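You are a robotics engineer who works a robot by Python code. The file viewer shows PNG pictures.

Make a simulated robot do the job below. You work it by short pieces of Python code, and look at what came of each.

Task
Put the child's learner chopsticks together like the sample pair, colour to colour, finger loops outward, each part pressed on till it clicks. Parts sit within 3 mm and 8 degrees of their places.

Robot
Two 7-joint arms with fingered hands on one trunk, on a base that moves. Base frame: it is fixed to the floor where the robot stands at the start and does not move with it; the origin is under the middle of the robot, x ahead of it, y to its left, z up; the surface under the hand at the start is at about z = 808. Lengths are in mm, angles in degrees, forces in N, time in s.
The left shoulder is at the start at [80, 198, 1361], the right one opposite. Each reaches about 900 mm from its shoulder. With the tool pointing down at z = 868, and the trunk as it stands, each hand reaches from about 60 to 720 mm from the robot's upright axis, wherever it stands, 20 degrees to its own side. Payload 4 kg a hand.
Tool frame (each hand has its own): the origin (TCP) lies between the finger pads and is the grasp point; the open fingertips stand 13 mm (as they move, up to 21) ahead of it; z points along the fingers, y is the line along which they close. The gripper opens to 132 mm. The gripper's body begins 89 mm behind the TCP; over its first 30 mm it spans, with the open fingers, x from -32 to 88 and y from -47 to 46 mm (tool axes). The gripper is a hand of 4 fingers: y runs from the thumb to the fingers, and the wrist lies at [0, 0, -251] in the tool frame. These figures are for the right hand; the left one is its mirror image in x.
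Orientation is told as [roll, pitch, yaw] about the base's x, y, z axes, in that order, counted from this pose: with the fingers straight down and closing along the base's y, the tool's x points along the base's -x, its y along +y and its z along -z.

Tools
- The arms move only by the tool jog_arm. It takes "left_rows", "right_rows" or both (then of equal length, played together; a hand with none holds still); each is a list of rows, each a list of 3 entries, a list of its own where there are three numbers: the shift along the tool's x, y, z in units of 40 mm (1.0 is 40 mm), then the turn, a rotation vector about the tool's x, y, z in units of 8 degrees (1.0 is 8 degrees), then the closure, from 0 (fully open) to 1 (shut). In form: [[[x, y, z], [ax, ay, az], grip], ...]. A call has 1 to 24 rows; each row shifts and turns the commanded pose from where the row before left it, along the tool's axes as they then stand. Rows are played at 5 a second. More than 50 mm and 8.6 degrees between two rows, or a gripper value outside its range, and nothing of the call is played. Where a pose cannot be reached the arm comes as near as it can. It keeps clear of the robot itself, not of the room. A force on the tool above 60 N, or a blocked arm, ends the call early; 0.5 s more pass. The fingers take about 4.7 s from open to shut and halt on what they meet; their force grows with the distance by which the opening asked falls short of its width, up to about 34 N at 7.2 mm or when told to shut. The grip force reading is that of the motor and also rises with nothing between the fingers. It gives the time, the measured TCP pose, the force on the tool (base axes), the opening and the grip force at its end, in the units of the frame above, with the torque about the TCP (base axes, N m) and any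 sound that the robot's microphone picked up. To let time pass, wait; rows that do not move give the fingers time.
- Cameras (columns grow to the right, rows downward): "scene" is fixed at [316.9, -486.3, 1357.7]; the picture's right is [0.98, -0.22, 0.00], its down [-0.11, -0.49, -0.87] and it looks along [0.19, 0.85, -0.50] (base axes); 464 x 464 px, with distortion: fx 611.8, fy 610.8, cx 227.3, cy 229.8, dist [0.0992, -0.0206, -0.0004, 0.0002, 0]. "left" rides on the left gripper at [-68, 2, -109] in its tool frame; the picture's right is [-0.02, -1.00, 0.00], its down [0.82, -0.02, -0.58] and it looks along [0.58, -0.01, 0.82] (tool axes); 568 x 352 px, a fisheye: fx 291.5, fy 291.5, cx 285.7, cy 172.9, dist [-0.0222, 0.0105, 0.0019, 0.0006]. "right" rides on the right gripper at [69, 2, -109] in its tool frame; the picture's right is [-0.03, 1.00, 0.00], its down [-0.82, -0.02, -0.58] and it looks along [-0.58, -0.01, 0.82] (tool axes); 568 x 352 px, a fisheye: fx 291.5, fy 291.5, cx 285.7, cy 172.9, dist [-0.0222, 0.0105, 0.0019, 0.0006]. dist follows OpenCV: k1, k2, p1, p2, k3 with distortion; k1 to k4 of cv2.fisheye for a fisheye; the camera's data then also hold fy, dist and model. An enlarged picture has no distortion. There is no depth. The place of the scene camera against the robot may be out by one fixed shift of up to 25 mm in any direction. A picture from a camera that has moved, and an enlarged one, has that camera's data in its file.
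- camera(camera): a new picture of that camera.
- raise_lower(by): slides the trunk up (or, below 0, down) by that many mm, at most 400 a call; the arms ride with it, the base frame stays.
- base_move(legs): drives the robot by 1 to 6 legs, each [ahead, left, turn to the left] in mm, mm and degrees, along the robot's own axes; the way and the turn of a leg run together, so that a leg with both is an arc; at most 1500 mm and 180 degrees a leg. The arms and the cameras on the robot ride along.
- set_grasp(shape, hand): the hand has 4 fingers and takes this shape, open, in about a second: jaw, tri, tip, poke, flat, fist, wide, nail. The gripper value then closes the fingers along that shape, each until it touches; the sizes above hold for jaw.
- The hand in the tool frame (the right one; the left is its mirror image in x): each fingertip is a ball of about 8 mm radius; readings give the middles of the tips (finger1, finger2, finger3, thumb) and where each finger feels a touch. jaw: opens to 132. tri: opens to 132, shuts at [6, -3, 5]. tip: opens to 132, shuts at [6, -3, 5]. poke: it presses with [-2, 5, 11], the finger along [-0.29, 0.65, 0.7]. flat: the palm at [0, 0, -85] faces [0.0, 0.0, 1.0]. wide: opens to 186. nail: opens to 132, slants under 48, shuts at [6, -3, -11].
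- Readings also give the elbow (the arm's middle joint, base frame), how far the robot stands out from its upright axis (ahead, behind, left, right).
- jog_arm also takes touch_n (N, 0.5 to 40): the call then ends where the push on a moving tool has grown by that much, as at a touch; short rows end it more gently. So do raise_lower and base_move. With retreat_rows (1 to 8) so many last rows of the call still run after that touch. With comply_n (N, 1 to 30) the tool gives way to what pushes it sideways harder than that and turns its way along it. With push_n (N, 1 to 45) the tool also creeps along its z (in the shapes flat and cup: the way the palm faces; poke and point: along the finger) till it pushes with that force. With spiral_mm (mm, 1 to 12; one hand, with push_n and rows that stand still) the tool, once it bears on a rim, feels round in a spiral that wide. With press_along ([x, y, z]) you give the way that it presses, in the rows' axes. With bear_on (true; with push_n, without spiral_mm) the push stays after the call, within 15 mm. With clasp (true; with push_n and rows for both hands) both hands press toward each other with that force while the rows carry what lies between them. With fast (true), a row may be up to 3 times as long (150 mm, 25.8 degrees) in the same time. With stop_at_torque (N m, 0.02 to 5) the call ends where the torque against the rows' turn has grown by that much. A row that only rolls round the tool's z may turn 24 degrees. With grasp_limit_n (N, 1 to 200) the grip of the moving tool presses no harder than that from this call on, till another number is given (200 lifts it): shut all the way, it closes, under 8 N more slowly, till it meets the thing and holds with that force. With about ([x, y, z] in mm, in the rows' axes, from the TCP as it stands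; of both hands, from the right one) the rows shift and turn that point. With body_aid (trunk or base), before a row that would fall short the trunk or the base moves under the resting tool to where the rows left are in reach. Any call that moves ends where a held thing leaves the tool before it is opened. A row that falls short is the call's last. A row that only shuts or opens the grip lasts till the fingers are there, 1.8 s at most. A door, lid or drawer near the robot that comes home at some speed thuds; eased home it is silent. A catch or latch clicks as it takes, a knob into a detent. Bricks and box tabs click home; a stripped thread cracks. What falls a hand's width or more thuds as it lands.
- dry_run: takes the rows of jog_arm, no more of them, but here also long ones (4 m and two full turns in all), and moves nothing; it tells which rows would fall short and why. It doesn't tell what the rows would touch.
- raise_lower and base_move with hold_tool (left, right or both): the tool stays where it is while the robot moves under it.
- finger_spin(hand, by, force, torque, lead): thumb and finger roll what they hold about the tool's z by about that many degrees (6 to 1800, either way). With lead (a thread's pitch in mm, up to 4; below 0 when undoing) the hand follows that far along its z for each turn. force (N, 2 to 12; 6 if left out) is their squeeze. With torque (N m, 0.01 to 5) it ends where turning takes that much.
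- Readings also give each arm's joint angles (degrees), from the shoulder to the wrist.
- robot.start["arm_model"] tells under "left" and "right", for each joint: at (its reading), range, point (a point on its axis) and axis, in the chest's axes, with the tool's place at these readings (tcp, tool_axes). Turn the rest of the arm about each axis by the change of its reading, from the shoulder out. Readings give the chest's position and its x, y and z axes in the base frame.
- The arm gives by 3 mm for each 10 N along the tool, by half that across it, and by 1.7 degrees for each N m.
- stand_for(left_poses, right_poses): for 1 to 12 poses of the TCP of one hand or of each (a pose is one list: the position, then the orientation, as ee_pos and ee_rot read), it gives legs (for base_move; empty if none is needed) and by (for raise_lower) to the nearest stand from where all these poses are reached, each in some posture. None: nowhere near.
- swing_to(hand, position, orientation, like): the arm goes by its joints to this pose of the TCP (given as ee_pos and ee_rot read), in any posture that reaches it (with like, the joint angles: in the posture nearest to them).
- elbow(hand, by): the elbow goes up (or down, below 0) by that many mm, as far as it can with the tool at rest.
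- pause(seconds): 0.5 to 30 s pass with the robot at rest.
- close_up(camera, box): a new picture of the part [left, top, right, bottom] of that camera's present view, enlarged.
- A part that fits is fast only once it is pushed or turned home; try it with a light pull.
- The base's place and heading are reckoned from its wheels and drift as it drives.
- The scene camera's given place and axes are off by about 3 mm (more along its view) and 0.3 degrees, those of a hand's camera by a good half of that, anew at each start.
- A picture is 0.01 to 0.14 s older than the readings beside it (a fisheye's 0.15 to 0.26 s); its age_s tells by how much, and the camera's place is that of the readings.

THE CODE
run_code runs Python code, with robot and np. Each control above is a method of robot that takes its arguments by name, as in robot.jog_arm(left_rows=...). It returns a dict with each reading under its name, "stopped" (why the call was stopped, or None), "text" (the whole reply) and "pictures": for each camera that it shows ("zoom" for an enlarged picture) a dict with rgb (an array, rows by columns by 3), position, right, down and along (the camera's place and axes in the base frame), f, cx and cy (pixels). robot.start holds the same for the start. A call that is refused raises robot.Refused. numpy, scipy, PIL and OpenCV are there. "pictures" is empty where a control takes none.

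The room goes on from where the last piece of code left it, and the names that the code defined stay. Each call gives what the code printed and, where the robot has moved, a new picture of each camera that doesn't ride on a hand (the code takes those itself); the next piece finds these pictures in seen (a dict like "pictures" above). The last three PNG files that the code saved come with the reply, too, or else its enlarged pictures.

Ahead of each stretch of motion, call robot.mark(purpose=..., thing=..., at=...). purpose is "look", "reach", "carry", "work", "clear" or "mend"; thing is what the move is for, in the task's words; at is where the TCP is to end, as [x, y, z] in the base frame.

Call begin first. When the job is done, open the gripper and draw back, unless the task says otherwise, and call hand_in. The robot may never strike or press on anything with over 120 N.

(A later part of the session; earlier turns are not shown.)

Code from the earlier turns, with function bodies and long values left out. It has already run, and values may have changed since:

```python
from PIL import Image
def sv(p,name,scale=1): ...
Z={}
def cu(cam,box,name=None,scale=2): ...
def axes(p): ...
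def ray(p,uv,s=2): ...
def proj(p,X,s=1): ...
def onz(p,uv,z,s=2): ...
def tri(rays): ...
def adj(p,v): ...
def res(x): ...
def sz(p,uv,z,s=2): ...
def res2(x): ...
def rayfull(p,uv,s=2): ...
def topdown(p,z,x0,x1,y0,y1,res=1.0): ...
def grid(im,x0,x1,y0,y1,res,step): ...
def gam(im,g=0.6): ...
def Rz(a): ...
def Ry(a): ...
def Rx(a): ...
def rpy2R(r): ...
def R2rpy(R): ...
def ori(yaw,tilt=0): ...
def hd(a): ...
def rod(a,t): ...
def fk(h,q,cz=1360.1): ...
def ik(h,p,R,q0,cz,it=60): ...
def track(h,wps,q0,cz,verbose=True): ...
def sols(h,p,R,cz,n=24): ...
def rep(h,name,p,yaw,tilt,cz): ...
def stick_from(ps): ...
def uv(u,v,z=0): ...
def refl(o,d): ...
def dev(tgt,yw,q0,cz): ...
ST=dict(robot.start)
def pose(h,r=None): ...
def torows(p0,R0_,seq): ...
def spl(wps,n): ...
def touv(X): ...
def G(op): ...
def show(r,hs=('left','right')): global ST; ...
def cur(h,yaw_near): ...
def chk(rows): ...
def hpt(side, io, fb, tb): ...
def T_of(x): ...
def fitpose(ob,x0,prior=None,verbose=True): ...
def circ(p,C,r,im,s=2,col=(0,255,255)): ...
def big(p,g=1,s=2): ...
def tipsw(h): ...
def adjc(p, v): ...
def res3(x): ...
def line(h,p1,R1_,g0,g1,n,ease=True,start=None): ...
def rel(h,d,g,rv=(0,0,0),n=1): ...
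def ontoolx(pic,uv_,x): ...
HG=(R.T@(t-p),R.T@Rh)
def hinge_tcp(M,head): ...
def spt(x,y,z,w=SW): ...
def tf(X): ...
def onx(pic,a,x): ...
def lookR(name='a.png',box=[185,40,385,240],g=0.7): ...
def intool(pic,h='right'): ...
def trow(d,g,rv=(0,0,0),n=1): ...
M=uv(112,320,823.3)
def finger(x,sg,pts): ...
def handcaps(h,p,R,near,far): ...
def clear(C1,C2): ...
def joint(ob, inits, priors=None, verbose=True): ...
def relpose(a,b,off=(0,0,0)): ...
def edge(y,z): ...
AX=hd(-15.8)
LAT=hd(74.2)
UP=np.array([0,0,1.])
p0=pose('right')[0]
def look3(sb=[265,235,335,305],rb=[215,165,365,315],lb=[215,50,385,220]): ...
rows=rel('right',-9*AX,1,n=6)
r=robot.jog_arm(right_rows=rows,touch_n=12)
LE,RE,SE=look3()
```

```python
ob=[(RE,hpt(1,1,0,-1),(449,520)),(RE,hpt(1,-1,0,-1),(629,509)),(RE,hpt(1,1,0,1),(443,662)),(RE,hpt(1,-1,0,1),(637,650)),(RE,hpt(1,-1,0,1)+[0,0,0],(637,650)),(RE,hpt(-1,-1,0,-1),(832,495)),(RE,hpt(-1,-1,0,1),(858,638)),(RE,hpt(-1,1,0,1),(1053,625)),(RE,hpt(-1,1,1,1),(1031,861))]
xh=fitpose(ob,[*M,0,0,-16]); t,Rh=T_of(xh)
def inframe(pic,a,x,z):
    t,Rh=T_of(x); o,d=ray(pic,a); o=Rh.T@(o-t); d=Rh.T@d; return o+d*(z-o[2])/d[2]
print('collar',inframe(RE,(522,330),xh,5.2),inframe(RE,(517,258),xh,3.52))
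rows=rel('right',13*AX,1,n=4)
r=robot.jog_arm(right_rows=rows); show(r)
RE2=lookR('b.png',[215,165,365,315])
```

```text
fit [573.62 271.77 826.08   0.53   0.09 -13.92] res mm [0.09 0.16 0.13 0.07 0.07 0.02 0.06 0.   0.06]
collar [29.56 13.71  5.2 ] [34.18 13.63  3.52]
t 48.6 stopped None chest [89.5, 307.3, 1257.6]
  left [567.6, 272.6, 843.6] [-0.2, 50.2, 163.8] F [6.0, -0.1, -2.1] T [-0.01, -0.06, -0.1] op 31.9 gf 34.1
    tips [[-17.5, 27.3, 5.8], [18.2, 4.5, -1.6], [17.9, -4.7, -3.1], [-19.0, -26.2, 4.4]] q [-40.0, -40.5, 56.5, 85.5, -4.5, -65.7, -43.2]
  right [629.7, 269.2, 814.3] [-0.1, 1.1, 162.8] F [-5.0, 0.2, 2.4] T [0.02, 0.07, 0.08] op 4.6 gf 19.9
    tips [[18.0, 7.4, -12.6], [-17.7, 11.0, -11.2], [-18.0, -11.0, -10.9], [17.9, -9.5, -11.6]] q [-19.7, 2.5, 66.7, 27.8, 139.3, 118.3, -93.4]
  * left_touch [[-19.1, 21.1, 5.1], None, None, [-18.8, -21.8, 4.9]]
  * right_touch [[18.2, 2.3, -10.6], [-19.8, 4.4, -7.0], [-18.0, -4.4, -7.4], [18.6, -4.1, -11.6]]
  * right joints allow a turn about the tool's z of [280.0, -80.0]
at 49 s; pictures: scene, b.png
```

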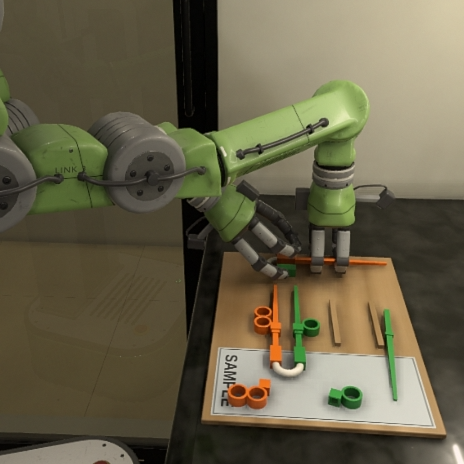

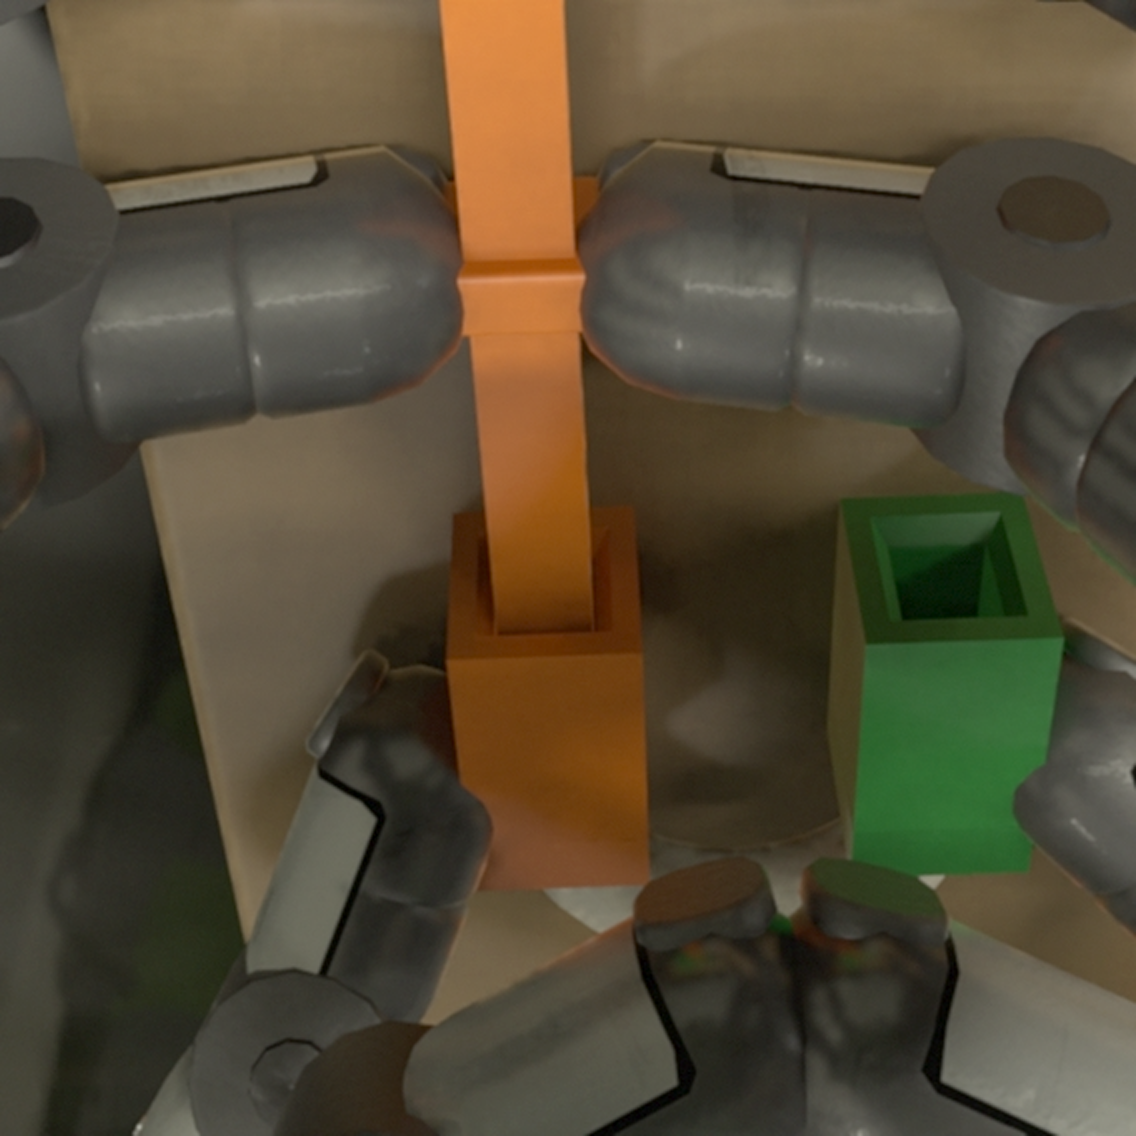

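```python
DW=np.array([-2.0,-1.1,0])
gb=(sz(Z[5],(379,217),826.8)+sz(Z[5],(458,224),826.8))/2+DW; gt=(sz(Z[8],(453,833),820.5)+sz(Z[8],(481,836),820.5))/2+DW
gh=np.degrees(np.arctan2(*(gt-gb)[[1,0]])); print(gb,gt,gh)
for a in [(285,767),(377,770)]: X=sz(Z[5],a,822.5)+DW-gb; print('rail end',X@hd(gh),X@hd(gh+90))
tg=gb+99.5*hd(gh); tg[2]=812.8
p0,R0_=pose('right')
robot.mark(purpose='clear',thing='orange stick',at=[float(v) for v in p0+[0,0,30]])
rows=rel('right',-4*AX,1)+rel('right',[0,0,0],G(21))
show(robot.jog_arm(right_rows=rows))
robot.mark(purpose='reach',thing='green stick',at=[float(v) for v in tg])
c=cur('right',163); p0=np.array(c[:3]); g=G(21)
seq=[(p0+3*AX+[0,0,14],pose('right')[1],g)]+spl([[*(p0+3*AX+[0,0,14]),c[3],c[4],g],[*(p0+22*AX-8*LAT+[0,0,40]),c[3]-4,-1,g],[*uv(215,210,862),110,0,g],[*(tg+[0,0,26]),gh+180,0,g]],15)
pA,RA_=pose('left')
print([clear(handcaps('left',pA,RA_,'hinge','shut'),handcaps('right',b[0],b[1],'nail','nail'))[0] for b in seq])
rows=torows(*pose('right'),seq); chk(rows)
d=robot.dry_run(right_rows=rows); print(d['text'])
if 'fall short' not in d['text'] and ST['right_opening']>17:
    show(robot.jog_arm(right_rows=rows))
    RG=lookR('a.png',[170,40,400,280])
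    RG2=lookR('b.png',[225,0,335,110])
    SG=cu('scene',[265,215,390,340]); Image.fromarray(big(SG,0.7)).save('c.png')
```

```text
[664.8  130.28 826.8 ] [603.72 -22.16 820.5 ] -111.83500047397425
rail end 72.75909942755769 -14.573523466889949
rail end 71.87929503334661 -7.015802934270924
t 50.5 stopped None chest [89.5, 307.3, 1257.6]
  left [565.3, 272.7, 843.7] [-0.2, 50.0, 163.9] F [0.2, -0.2, 0.1] T [-0.02, 0.01, -0.05] op 31.2 gf 15.1
    tips [[-17.5, 27.3, 5.8], [17.7, 6.1, -1.7], [17.6, -6.2, 0.7], [-18.4, -27.0, 4.5]] q [-40.2, -40.7, 56.7, 85.7, -4.5, -66.2, -42.8]
  right [628.1, 270.4, 815.2] [0.0, 1.5, 162.8] F [0.0, 0.6, -0.6] T [-0.01, -0.03, 0.0] op 19.7 gf 0.2
    tips [[17.6, 17.2, -10.4], [-18.7, 19.7, -10.8], [-17.0, -18.4, -10.8], [17.3, -17.6, -10.6]] q [-20.0, 1.6, 67.3, 28.5, 139.1, 118.3, -93.0]
  * left_touch [[-17.9, 22.1, 4.6], None, None, [-18.3, -21.5, 5.2]]
  * right joints allow a turn about the tool's z of [280.0, -80.0]
[19.9, 36.6, 40.9, 47.3, 54.7, 62.7, 71.7, 81.6, 91.9, 100.1, 107.8, 115.6, 123.5, 132.0, 141.0, 150.8]
n 16 max step 33.0 mm 7.1 deg
every row is in reach
right fingertips at the last pose, as now bent (base frame): [[604.0, 29.0, 849.0], [617.0, 62.0, 849.0], [651.0, 48.0, 849.0], [637.0, 15.0, 849.0]]
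t 54.9 stopped None chest [88.7, 307.9, 1257.5]
  left [565.3, 272.2, 843.7] [-0.4, 49.9, 163.9] F [-0.3, 0.0, -1.1] T [-0.02, -0.02, 0.0] op 31.2 gf 15.3
    tips [[-17.5, 27.3, 5.8], [17.7, 6.1, -1.7], [17.6, -6.2, 0.7], [-18.4, -27.0, 4.5]] q [-40.2, -40.7, 56.7, 85.7, -4.5, -66.2, -42.8]
  right [626.4, 38.6, 837.5] [0.1, -0.1, 68.4] F [-0.1, -0.5, -0.6] T [-0.02, -0.01, 0.02] op 19.7 gf 0.0
    tips [[17.6, 17.2, -10.4], [-18.7, 19.7, -10.8], [-18.0, -17.6, -9.6], [17.3, -17.6, -10.6]] q [8.7, -1.9, 64.6, 42.3, 131.4, 132.8, -36.0]
  * left_touch [[-18.0, 21.7, 4.9], None, None, [-18.5, -22.6, 5.0]]
  * right joints allow a turn about the tool's z of [230.0, -150.0]
at 55 s; pictures: scene, a.png, b.png, c.png
```

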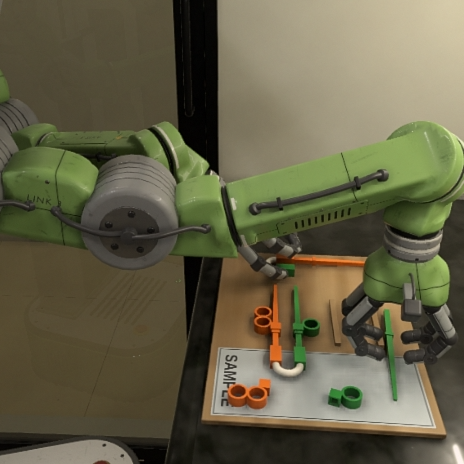

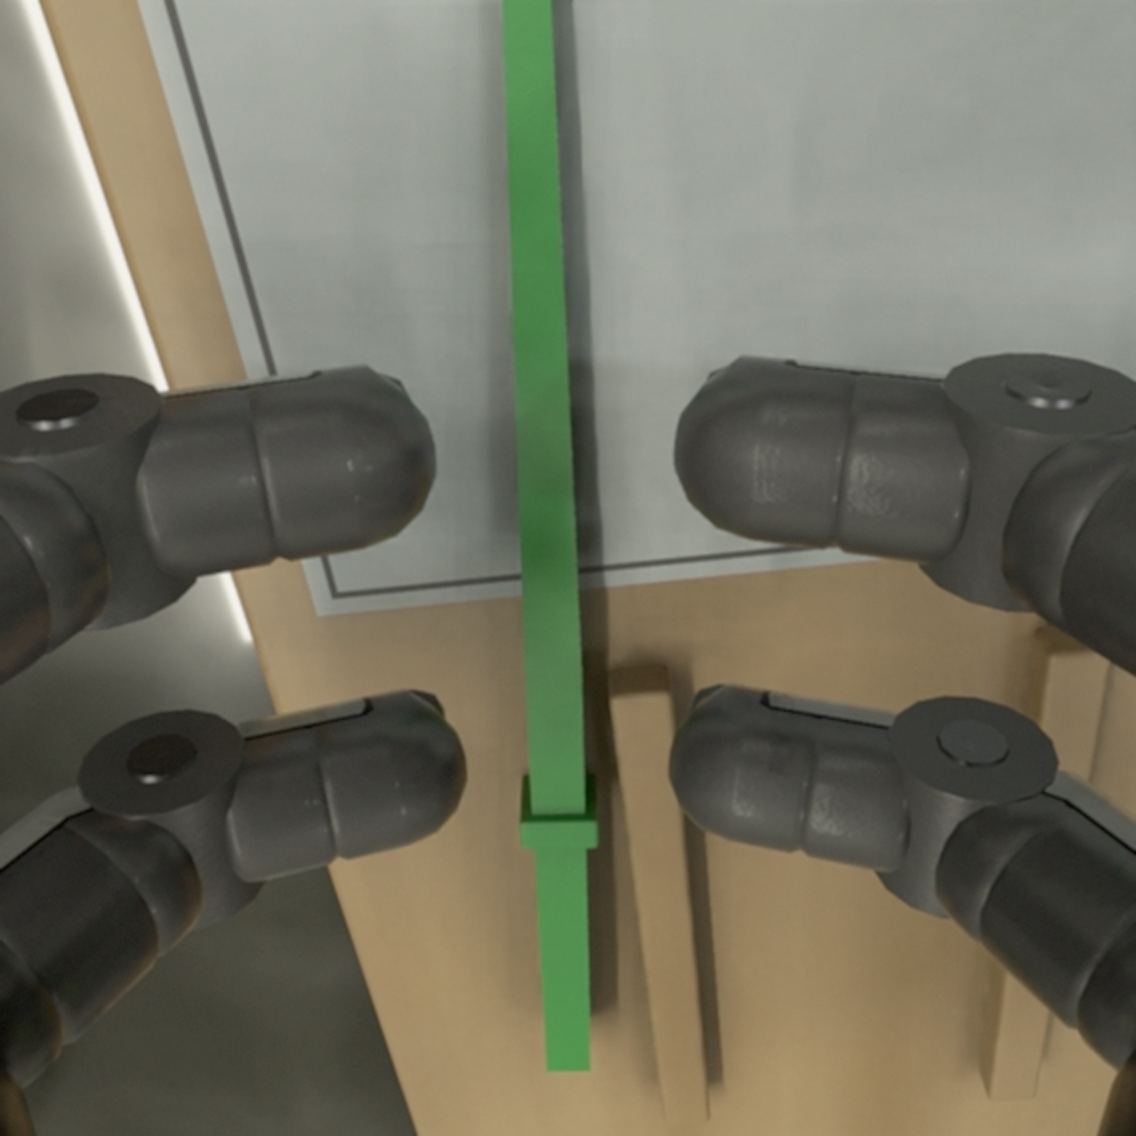

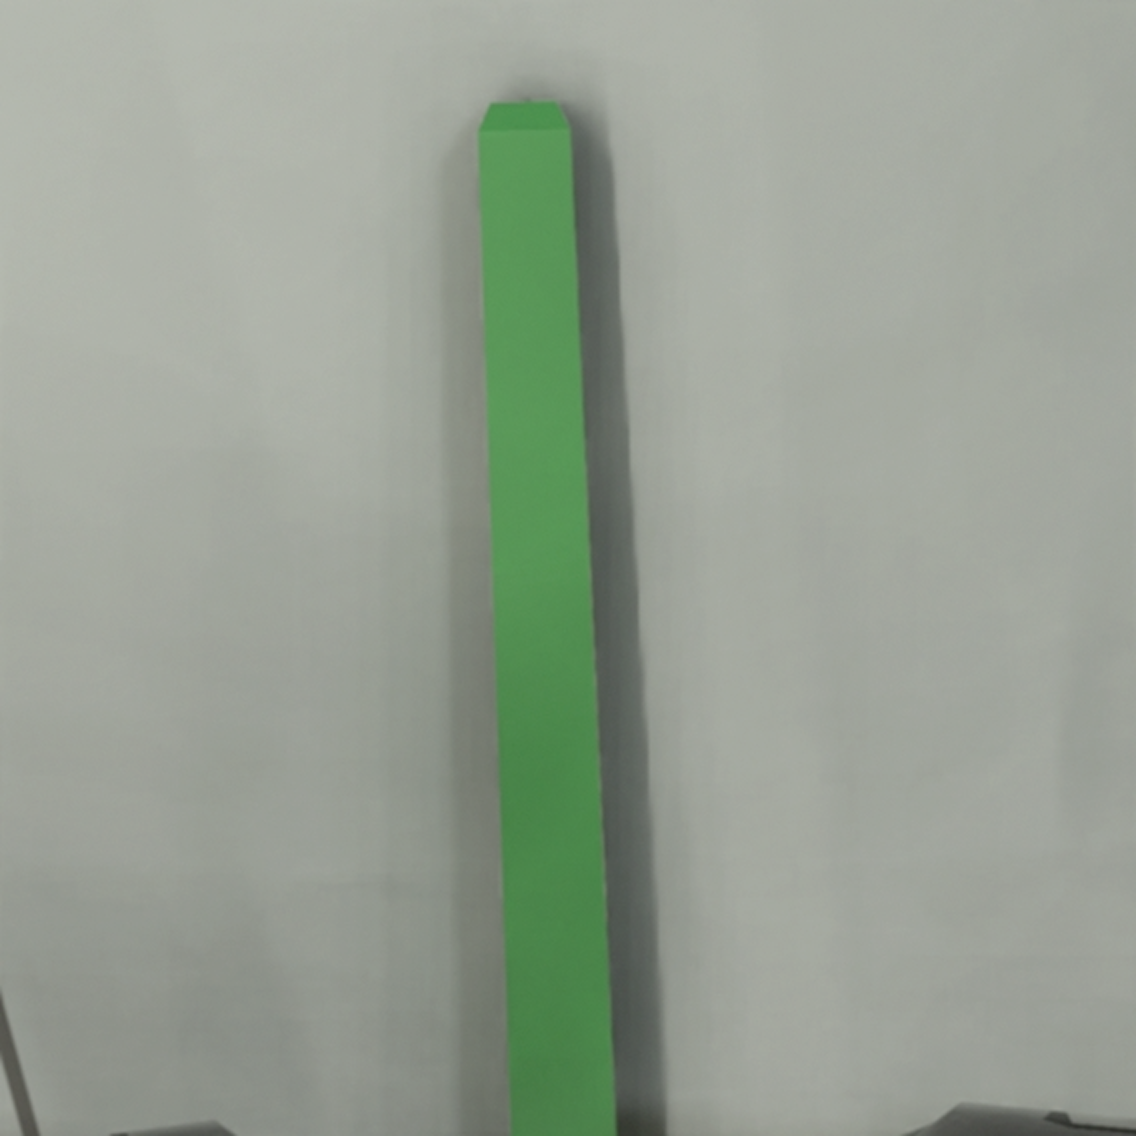

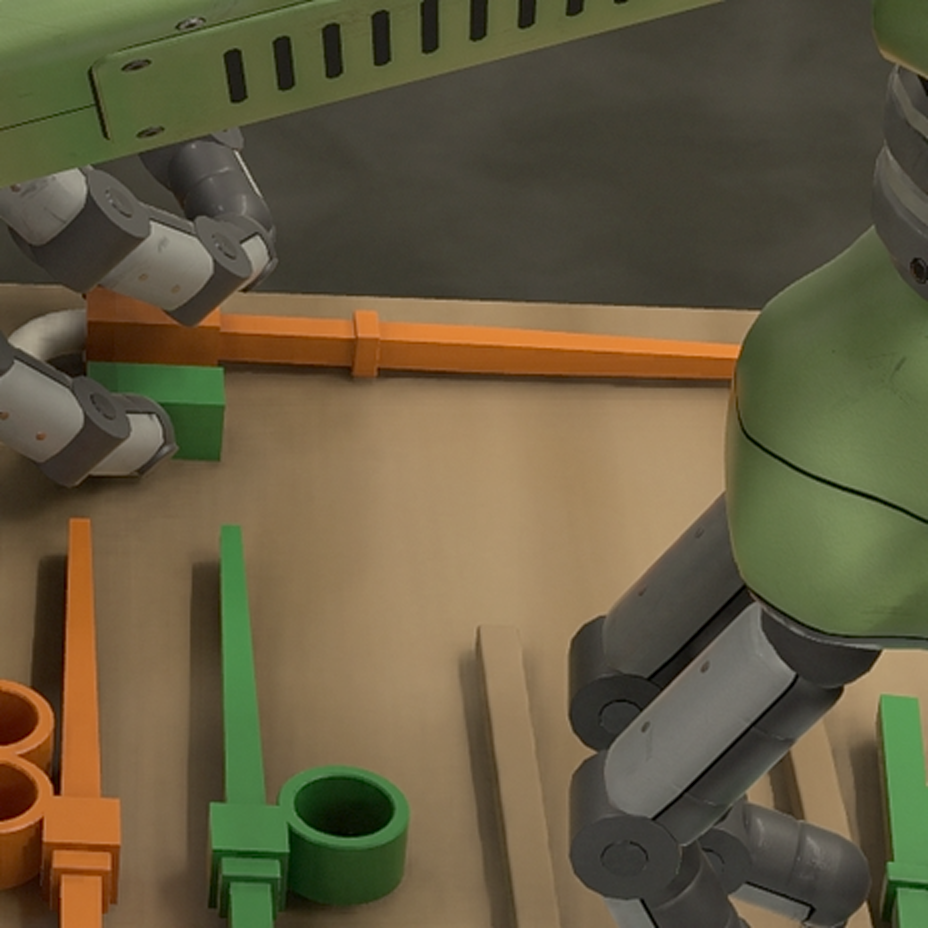

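```python
TG=intool(RG); TG2=intool(RG2); zb=838.2-816.0
b_=onz(TG,(568,1071),zb-10.3); t_=onz(TG2,(525,129),zb-4); print(b_,t_,np.linalg.norm(t_-b_))
print('collar',onz(TG,(560,848),zb-10.5))
re=[onz(TG,(612,698),zb-6),onz(TG,(669,692),zb-6),onz(TG,(611,671),zb),onz(TG,(666,665),zb)]; print(re)
ang=np.degrees(np.arctan2(t_[1]-b_[1],t_[0]-b_[0])); dy=b_[1]-b_[0]*np.tan(np.radians(ang)); dx=max(r_[0] for r_ in re)+9.5+18; print(dx,dy,ang)
print('orange collar from mouth',np.linalg.norm(sz(SG,(356,333),827)-sz(SG,(220,330),827)))
if abs(dx)<5 and abs(dy)<4:
    rows=trow([dx,dy,15],G(21),[0,0,ang],n=3)+trow([0,0,13],G(21),n=7)
    show(robot.jog_arm(right_rows=rows,touch_n=3),['right'])
    RG3=lookR('a.png',[170,40,400,280])
    cu('scene',[345,305,440,400],'b.png')
```

```text
[-104.72   -2.11   11.9 ] [62.13 -1.57 18.2 ] 166.97229692353872
collar [-53.4   -1.79  11.7 ]
[array([-30.57,   5.74,  16.2 ]), array([-29.77,  13.2 ,  16.2 ]), array([-30.64,   5.77,  22.2 ]), array([-29.83,  13.2 ,  22.2 ])]
-2.2678131835783546 -1.7691116810963243 0.18518938279884306
orange collar from mouth 28.636557577703428
t 57.4 stopped stopped in row 10 (right hand): the force on the tool changed by as much as was asked; the commanded pose now lies on the row's line, as far along as the tool got chest [88.6, 307.8, 1257.5]
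  right [629.9, 39.7, 812.5] [-0.2, -0.3, 67.8] F [-1.0, -0.8, 1.0] T [0.0, -0.02, 0.02] op 20.5 gf 0.1
    tips [[17.6, 17.2, -10.4], [-18.4, 18.2, -11.6], [-18.0, -17.5, -10.5], [17.3, -17.6, -10.6]] q [8.4, -0.9, 59.9, 43.6, 134.5, 128.1, -32.2]
  * left_touch [[-17.6, 21.9, 5.3], None, None, [-17.4, -22.5, 4.7]]
  * right_touch [None, [-23.9, 16.0, -8.9], None, None]
  * right joints allow a turn about the tool's z of [220.0, -150.0]
  * stopped in row 10 (right hand) the force on the tool changed by as much as was asked; the commanded pose now lies on the row's line, as far along as the tool got
at 57 s; pictures: scene, a.png, b.png
```

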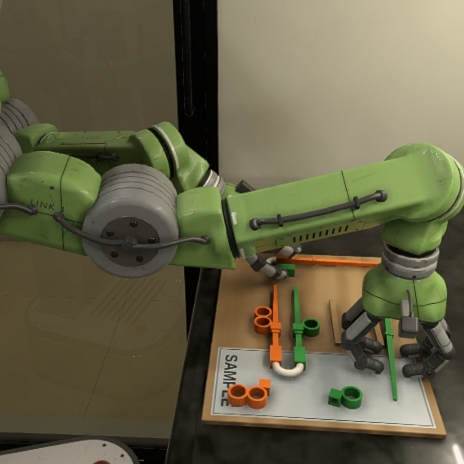

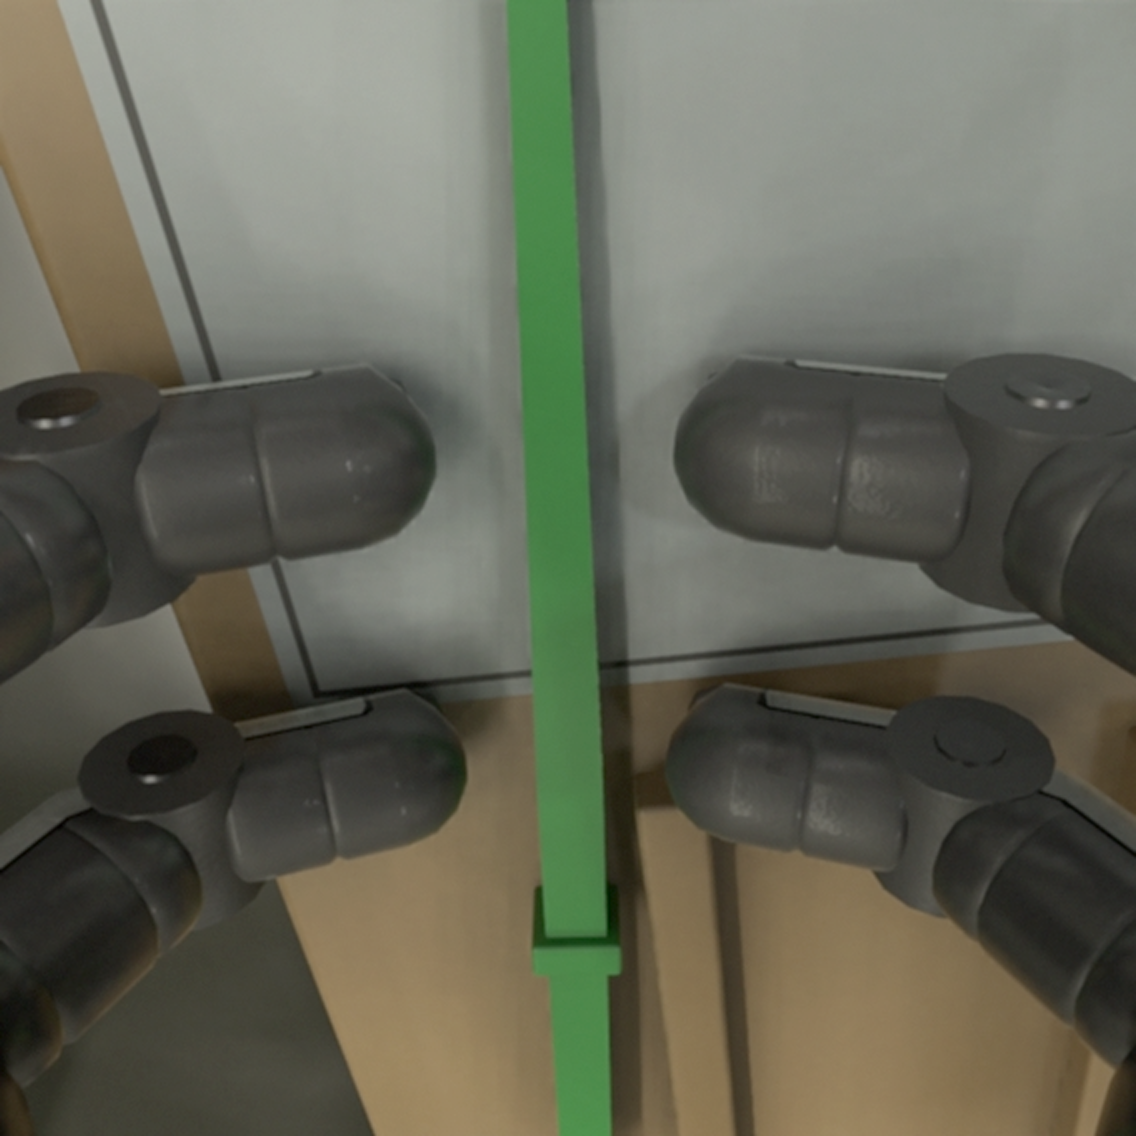

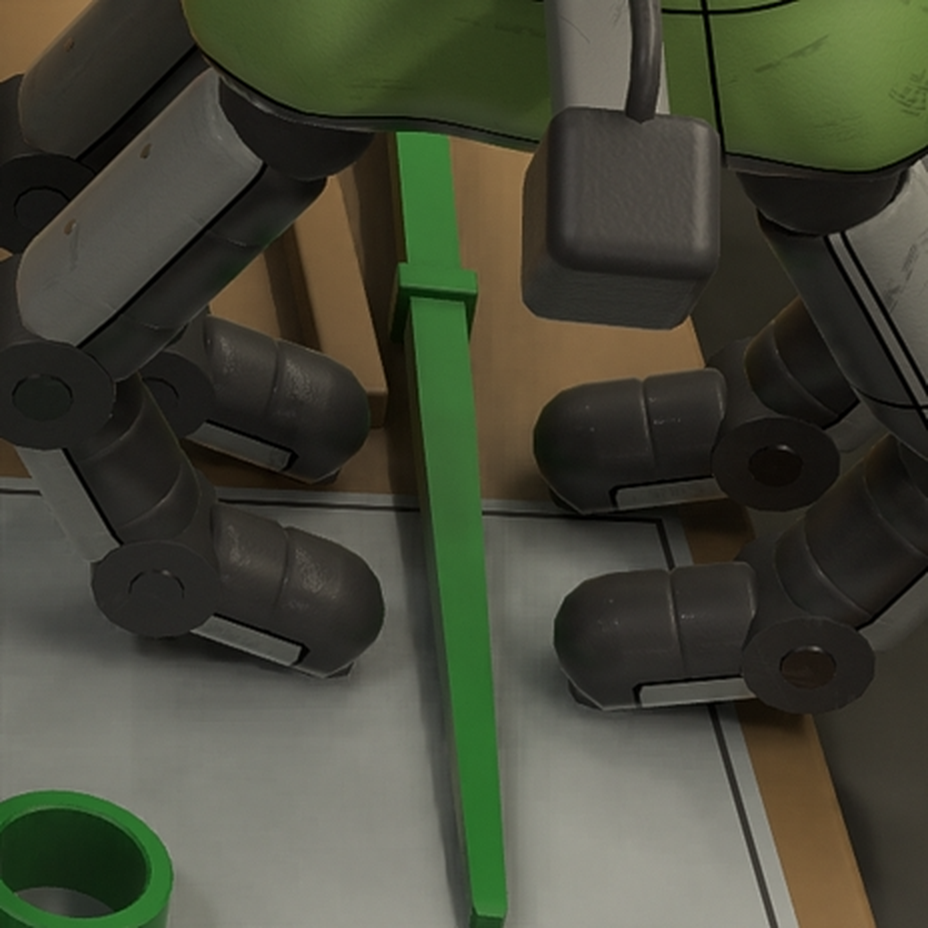

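```python
rows=trow([1.8,0.1,0],G(21),[0,-0.3,0])+trow([0,0,3],G(21),n=3)
show(robot.jog_arm(right_rows=rows,touch_n=2.5),['right'])
RG3=lookR('c.png',[170,40,400,280])
show(robot.jog_arm(right_rows=trow([0,0,0],1.0),grasp_limit_n=10,push_n=3),['right'])
RG4=lookR('a.png',[170,40,400,280])
cu('scene',[345,305,440,400],'b.png')
```

```text
t 58.7 stopped stopped in row 4 (right hand): the force on the tool changed by as much as was asked; the commanded pose now lies on the row's line, as far along as the tool got chest [88.7, 307.8, 1257.5]
  right [629.6, 38.7, 814.0] [-0.2, -0.3, 67.8] F [0.1, -0.5, 0.2] T [0.06, 0.01, 0.0] op 20.9 gf 0.0
    tips [[17.6, 17.2, -10.4], [-17.6, 19.1, -10.6], [-18.0, -17.5, -10.5], [17.3, -17.6, -10.6]] q [8.6, -1.0, 59.9, 43.7, 134.4, 128.1, -32.3]
  * left_touch [[-17.8, 22.8, 5.7], None, None, [-17.6, -22.4, 5.3]]
  * right joints allow a turn about the tool's z of [220.0, -150.0]
  * stopped in row 4 (right hand) the force on the tool changed by as much as was asked; the commanded pose now lies on the row's line, as far along as the tool got
t 60.9 stopped None chest [88.2, 308.1, 1257.5]
  right [628.2, 39.1, 812.6] [-0.3, -0.2, 67.8] F [0.9, 0.0, 2.3] T [-0.03, 0.0, -0.01] op 2.6 gf 10.3
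    tips [[17.9, 8.7, -11.4], [-18.0, 9.0, -11.4], [-18.5, -8.9, -11.2], [17.7, -9.0, -11.0]] q [8.6, -0.8, 59.7, 43.7, 134.5, 127.9, -32.2]
  * left_touch [[-17.5, 22.4, 5.5], None, None, [-18.3, -22.2, 4.2]]
  * right_touch [[16.3, 1.3, -6.7], [-18.0, 3.9, -9.9], [-18.0, -3.7, -11.2], [19.1, -4.1, -8.1]]
  * right joints allow a turn about the tool's z of [220.0, -150.0]
at 61 s; pictures: scene, c.png, a.png, b.png
```

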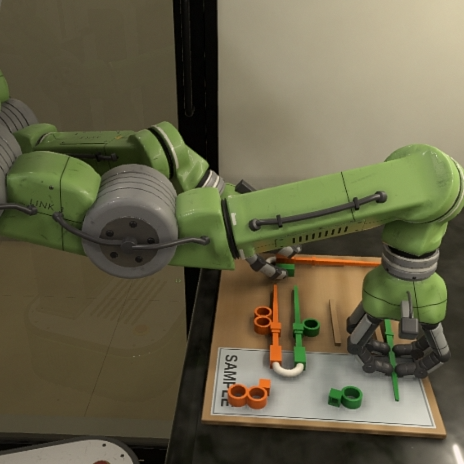

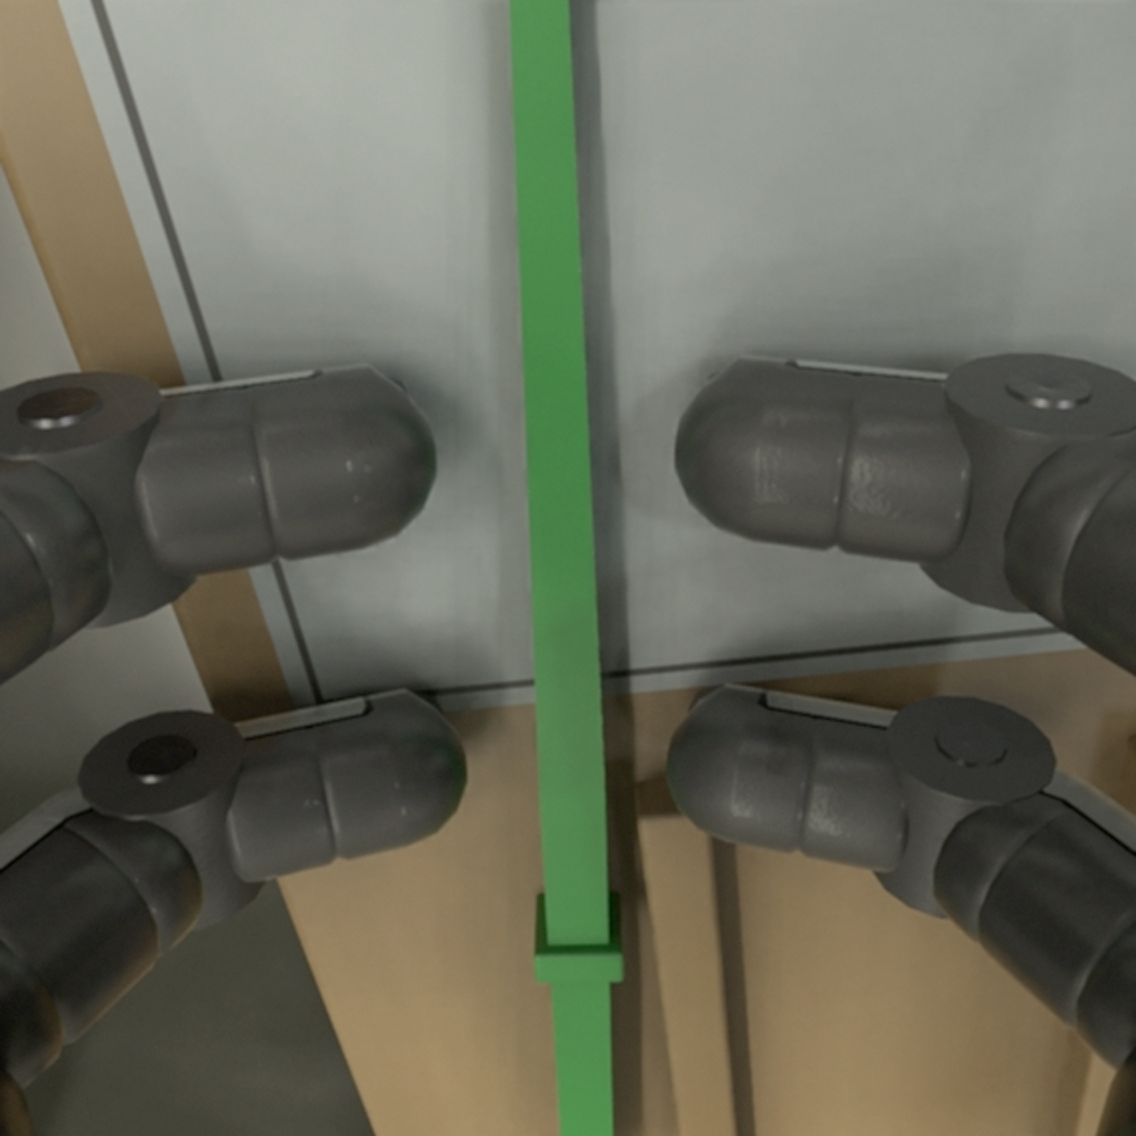

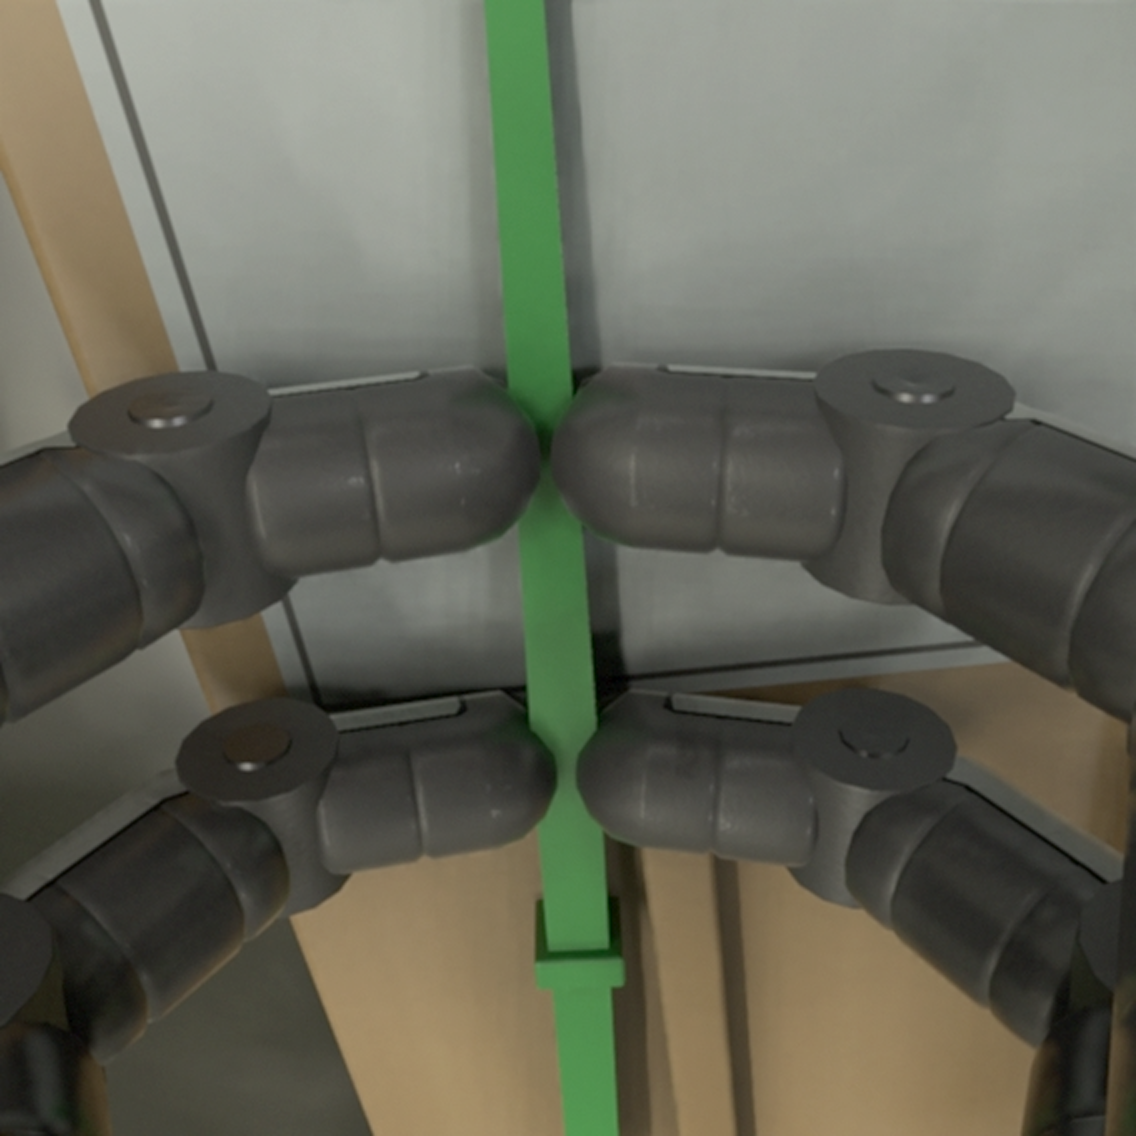

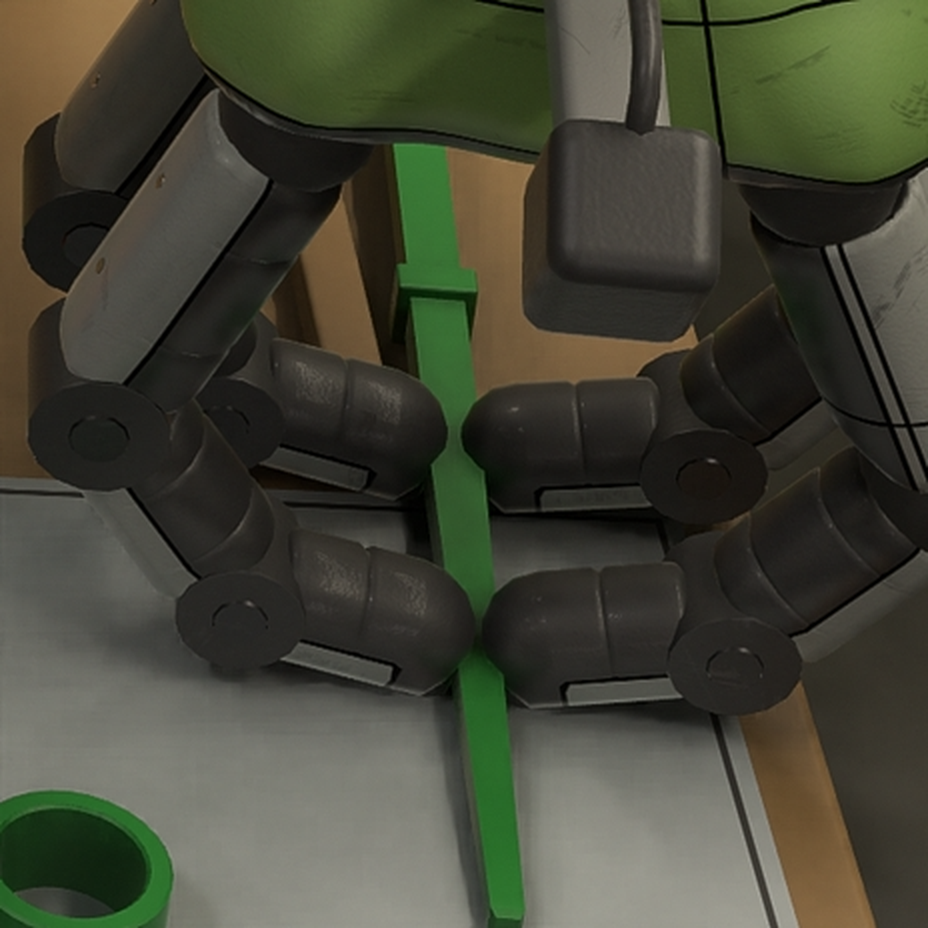

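```python
robot.mark(purpose='carry',thing='green stick',at=[float(v) for v in uv(225,305,880)])
show(robot.jog_arm(right_rows=rel('right',[0,0,32],1.0,n=4)),['right'])
RG5=lookR('a.png',[160,40,410,300])
SG2=cu('scene',[340,270,450,390],'b.png')
LG=cu('left',[215,50,385,220]); Image.fromarray(big(LG,0.7)).save('c.png')
def rollA(Mc,roll,head=-16):
    Rh=Rz(head)@Rx(roll); R=Rh@HG[1].T; return Mc-R@HG[0],R
def trk(h,seq):
    q=np.array(ST[h+'_joint angles']); c=np.array(ST['chest position']); off=np.array([c[0]-2,c[1]-1.1,0])
    for i,(p_,R_,g) in enumerate(seq):
        q,e=ik(h,p_-off,R_,q,c[2]); pts=fk(h,q,c[2])[2]+off
        if i%2==1 or i==len(seq)-1: print('   ',i,np.round(q),round(e),'wrist',np.round(touv(pts[5])),'elbow',np.round(touv(pts[3])),'j3',np.round(touv(pts[2])))
pA,RA_=pose('left'); M0=pA+RA_@HG[0]; print(touv(M0))
for rl,M1 in ((-90,uv(105,305,890)),(-50,uv(105,320,865))):
    n=12; seq=[(*rollA(M0+(M1-M0)*(1-(1-i/n)**2),rl*i/n),1) for i in range(1,n+1)]
    trk('left',seq); print(robot.dry_run(left_rows=torows(pA,RA_,seq))['text'])
    print([round(min(min(a[2],b[2])-r for a,b,r in handcaps('left',s_[0],s_[1],'hinge','shut'))) for s_ in seq])
```

```text
t 62.2 stopped None chest [88.7, 307.9, 1257.5]
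  right [629.7, 38.9, 844.6] [-0.3, -0.3, 67.8] F [0.3, 0.6, -0.4] T [0.01, 0.0, 0.02] op 2.9 gf 10.3
    tips [[17.9, 8.7, -11.4], [-18.0, 9.0, -11.4], [-18.5, -8.9, -11.2], [17.7, -9.0, -11.0]] q [8.7, -1.5, 64.8, 42.5, 130.7, 133.8, -36.1]
  * left_touch [[-18.2, 22.3, 4.1], None, None, [-18.2, -21.9, 5.0]]
  * right_touch [[16.3, 1.8, -7.1], [-18.5, 4.2, -10.7], [-18.1, -3.2, -11.0], [18.3, -4.4, -8.2]]
  * right joints allow a turn about the tool's z of [230.0, -150.0]
[112.58 318.53 824.81]
    1 [-32. -45.  58.  90.  13. -61. -50.] 0 wrist [ -94.  359. 1019.] elbow [-387.  443.  984.] j3 [-459.  464. 1138.]
    3 [-23. -47.  58.  91.  33. -57. -58.] 0 wrist [ -96.  400. 1018.] elbow [-399.  438.  985.] j3 [-467.  447. 1142.]
    5 [-15. -46.  55.  91.  54. -56. -66.] 0 wrist [ -97.  435. 1002.] elbow [-404.  431.  981.] j3 [-467.  430. 1141.]
    7 [ -9. -44.  51.  89.  74. -58. -72.] 0 wrist [-98. 462. 974.] elbow [-403.  424.  974.] j3 [-461.  417. 1136.]
    9 [ -5. -40.  46.  85.  93. -59. -76.] 0 wrist [-99. 479. 936.] elbow [-399.  421.  965.] j3 [-452.  411. 1129.]
    11 [ -4. -35.  40.  80. 111. -61. -80.] 0 wrist [-99. 485. 891.] elbow [-393.  421.  956.] j3 [-440.  411. 1121.]
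every row is in reach
left fingertips at the last pose, as now bent (base frame): [[548.0, 266.0, 919.0], [575.0, 291.0, 898.0], [576.0, 291.0, 886.0], [549.0, 266.0, 865.0]]
[825, 831, 836, 841, 845, 848, 850, 850, 847, 844, 839, 835]
    1 [-35. -43.  58.  88.   5. -63. -47.] 0 wrist [ -94.  344. 1015.] elbow [-382.  444.  982.] j3 [-455.  469. 1136.]
    3 [-30. -46.  58.  91.  16. -60. -52.] 0 wrist [ -96.  369. 1020.] elbow [-392.  443.  984.] j3 [-462.  460. 1140.]
    5 [-25. -47.  58.  92.  27. -58. -57.] 0 wrist [ -97.  394. 1019.] elbow [-399.  440.  985.] j3 [-467.  449. 1143.]
    7 [-19. -47.  57.  92.  40. -57. -63.] 0 wrist [ -98.  417. 1012.] elbow [-404.  435.  984.] j3 [-469.  438. 1143.]
    9 [-14. -46.  55.  91.  52. -57. -68.] 0 wrist [-99. 438. 999.] elbow [-406.  430.  981.] j3 [-467.  428. 1142.]
    11 [-10. -45.  53.  90.  64. -58. -72.] 0 wrist [-99. 457. 982.] elbow [-405.  425.  977.] j3 [-463.  419. 1138.]
every row is in reach
left fingertips at the last pose, as now bent (base frame): [[548.0, 263.0, 889.0], [576.0, 294.0, 893.0], [579.0, 300.0, 883.0], [557.0, 296.0, 847.0]]
[822, 826, 830, 833, 835, 837, 838, 839, 840, 840, 839, 838]
at 62 s; pictures: scene, a.png, b.png, c.png
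```

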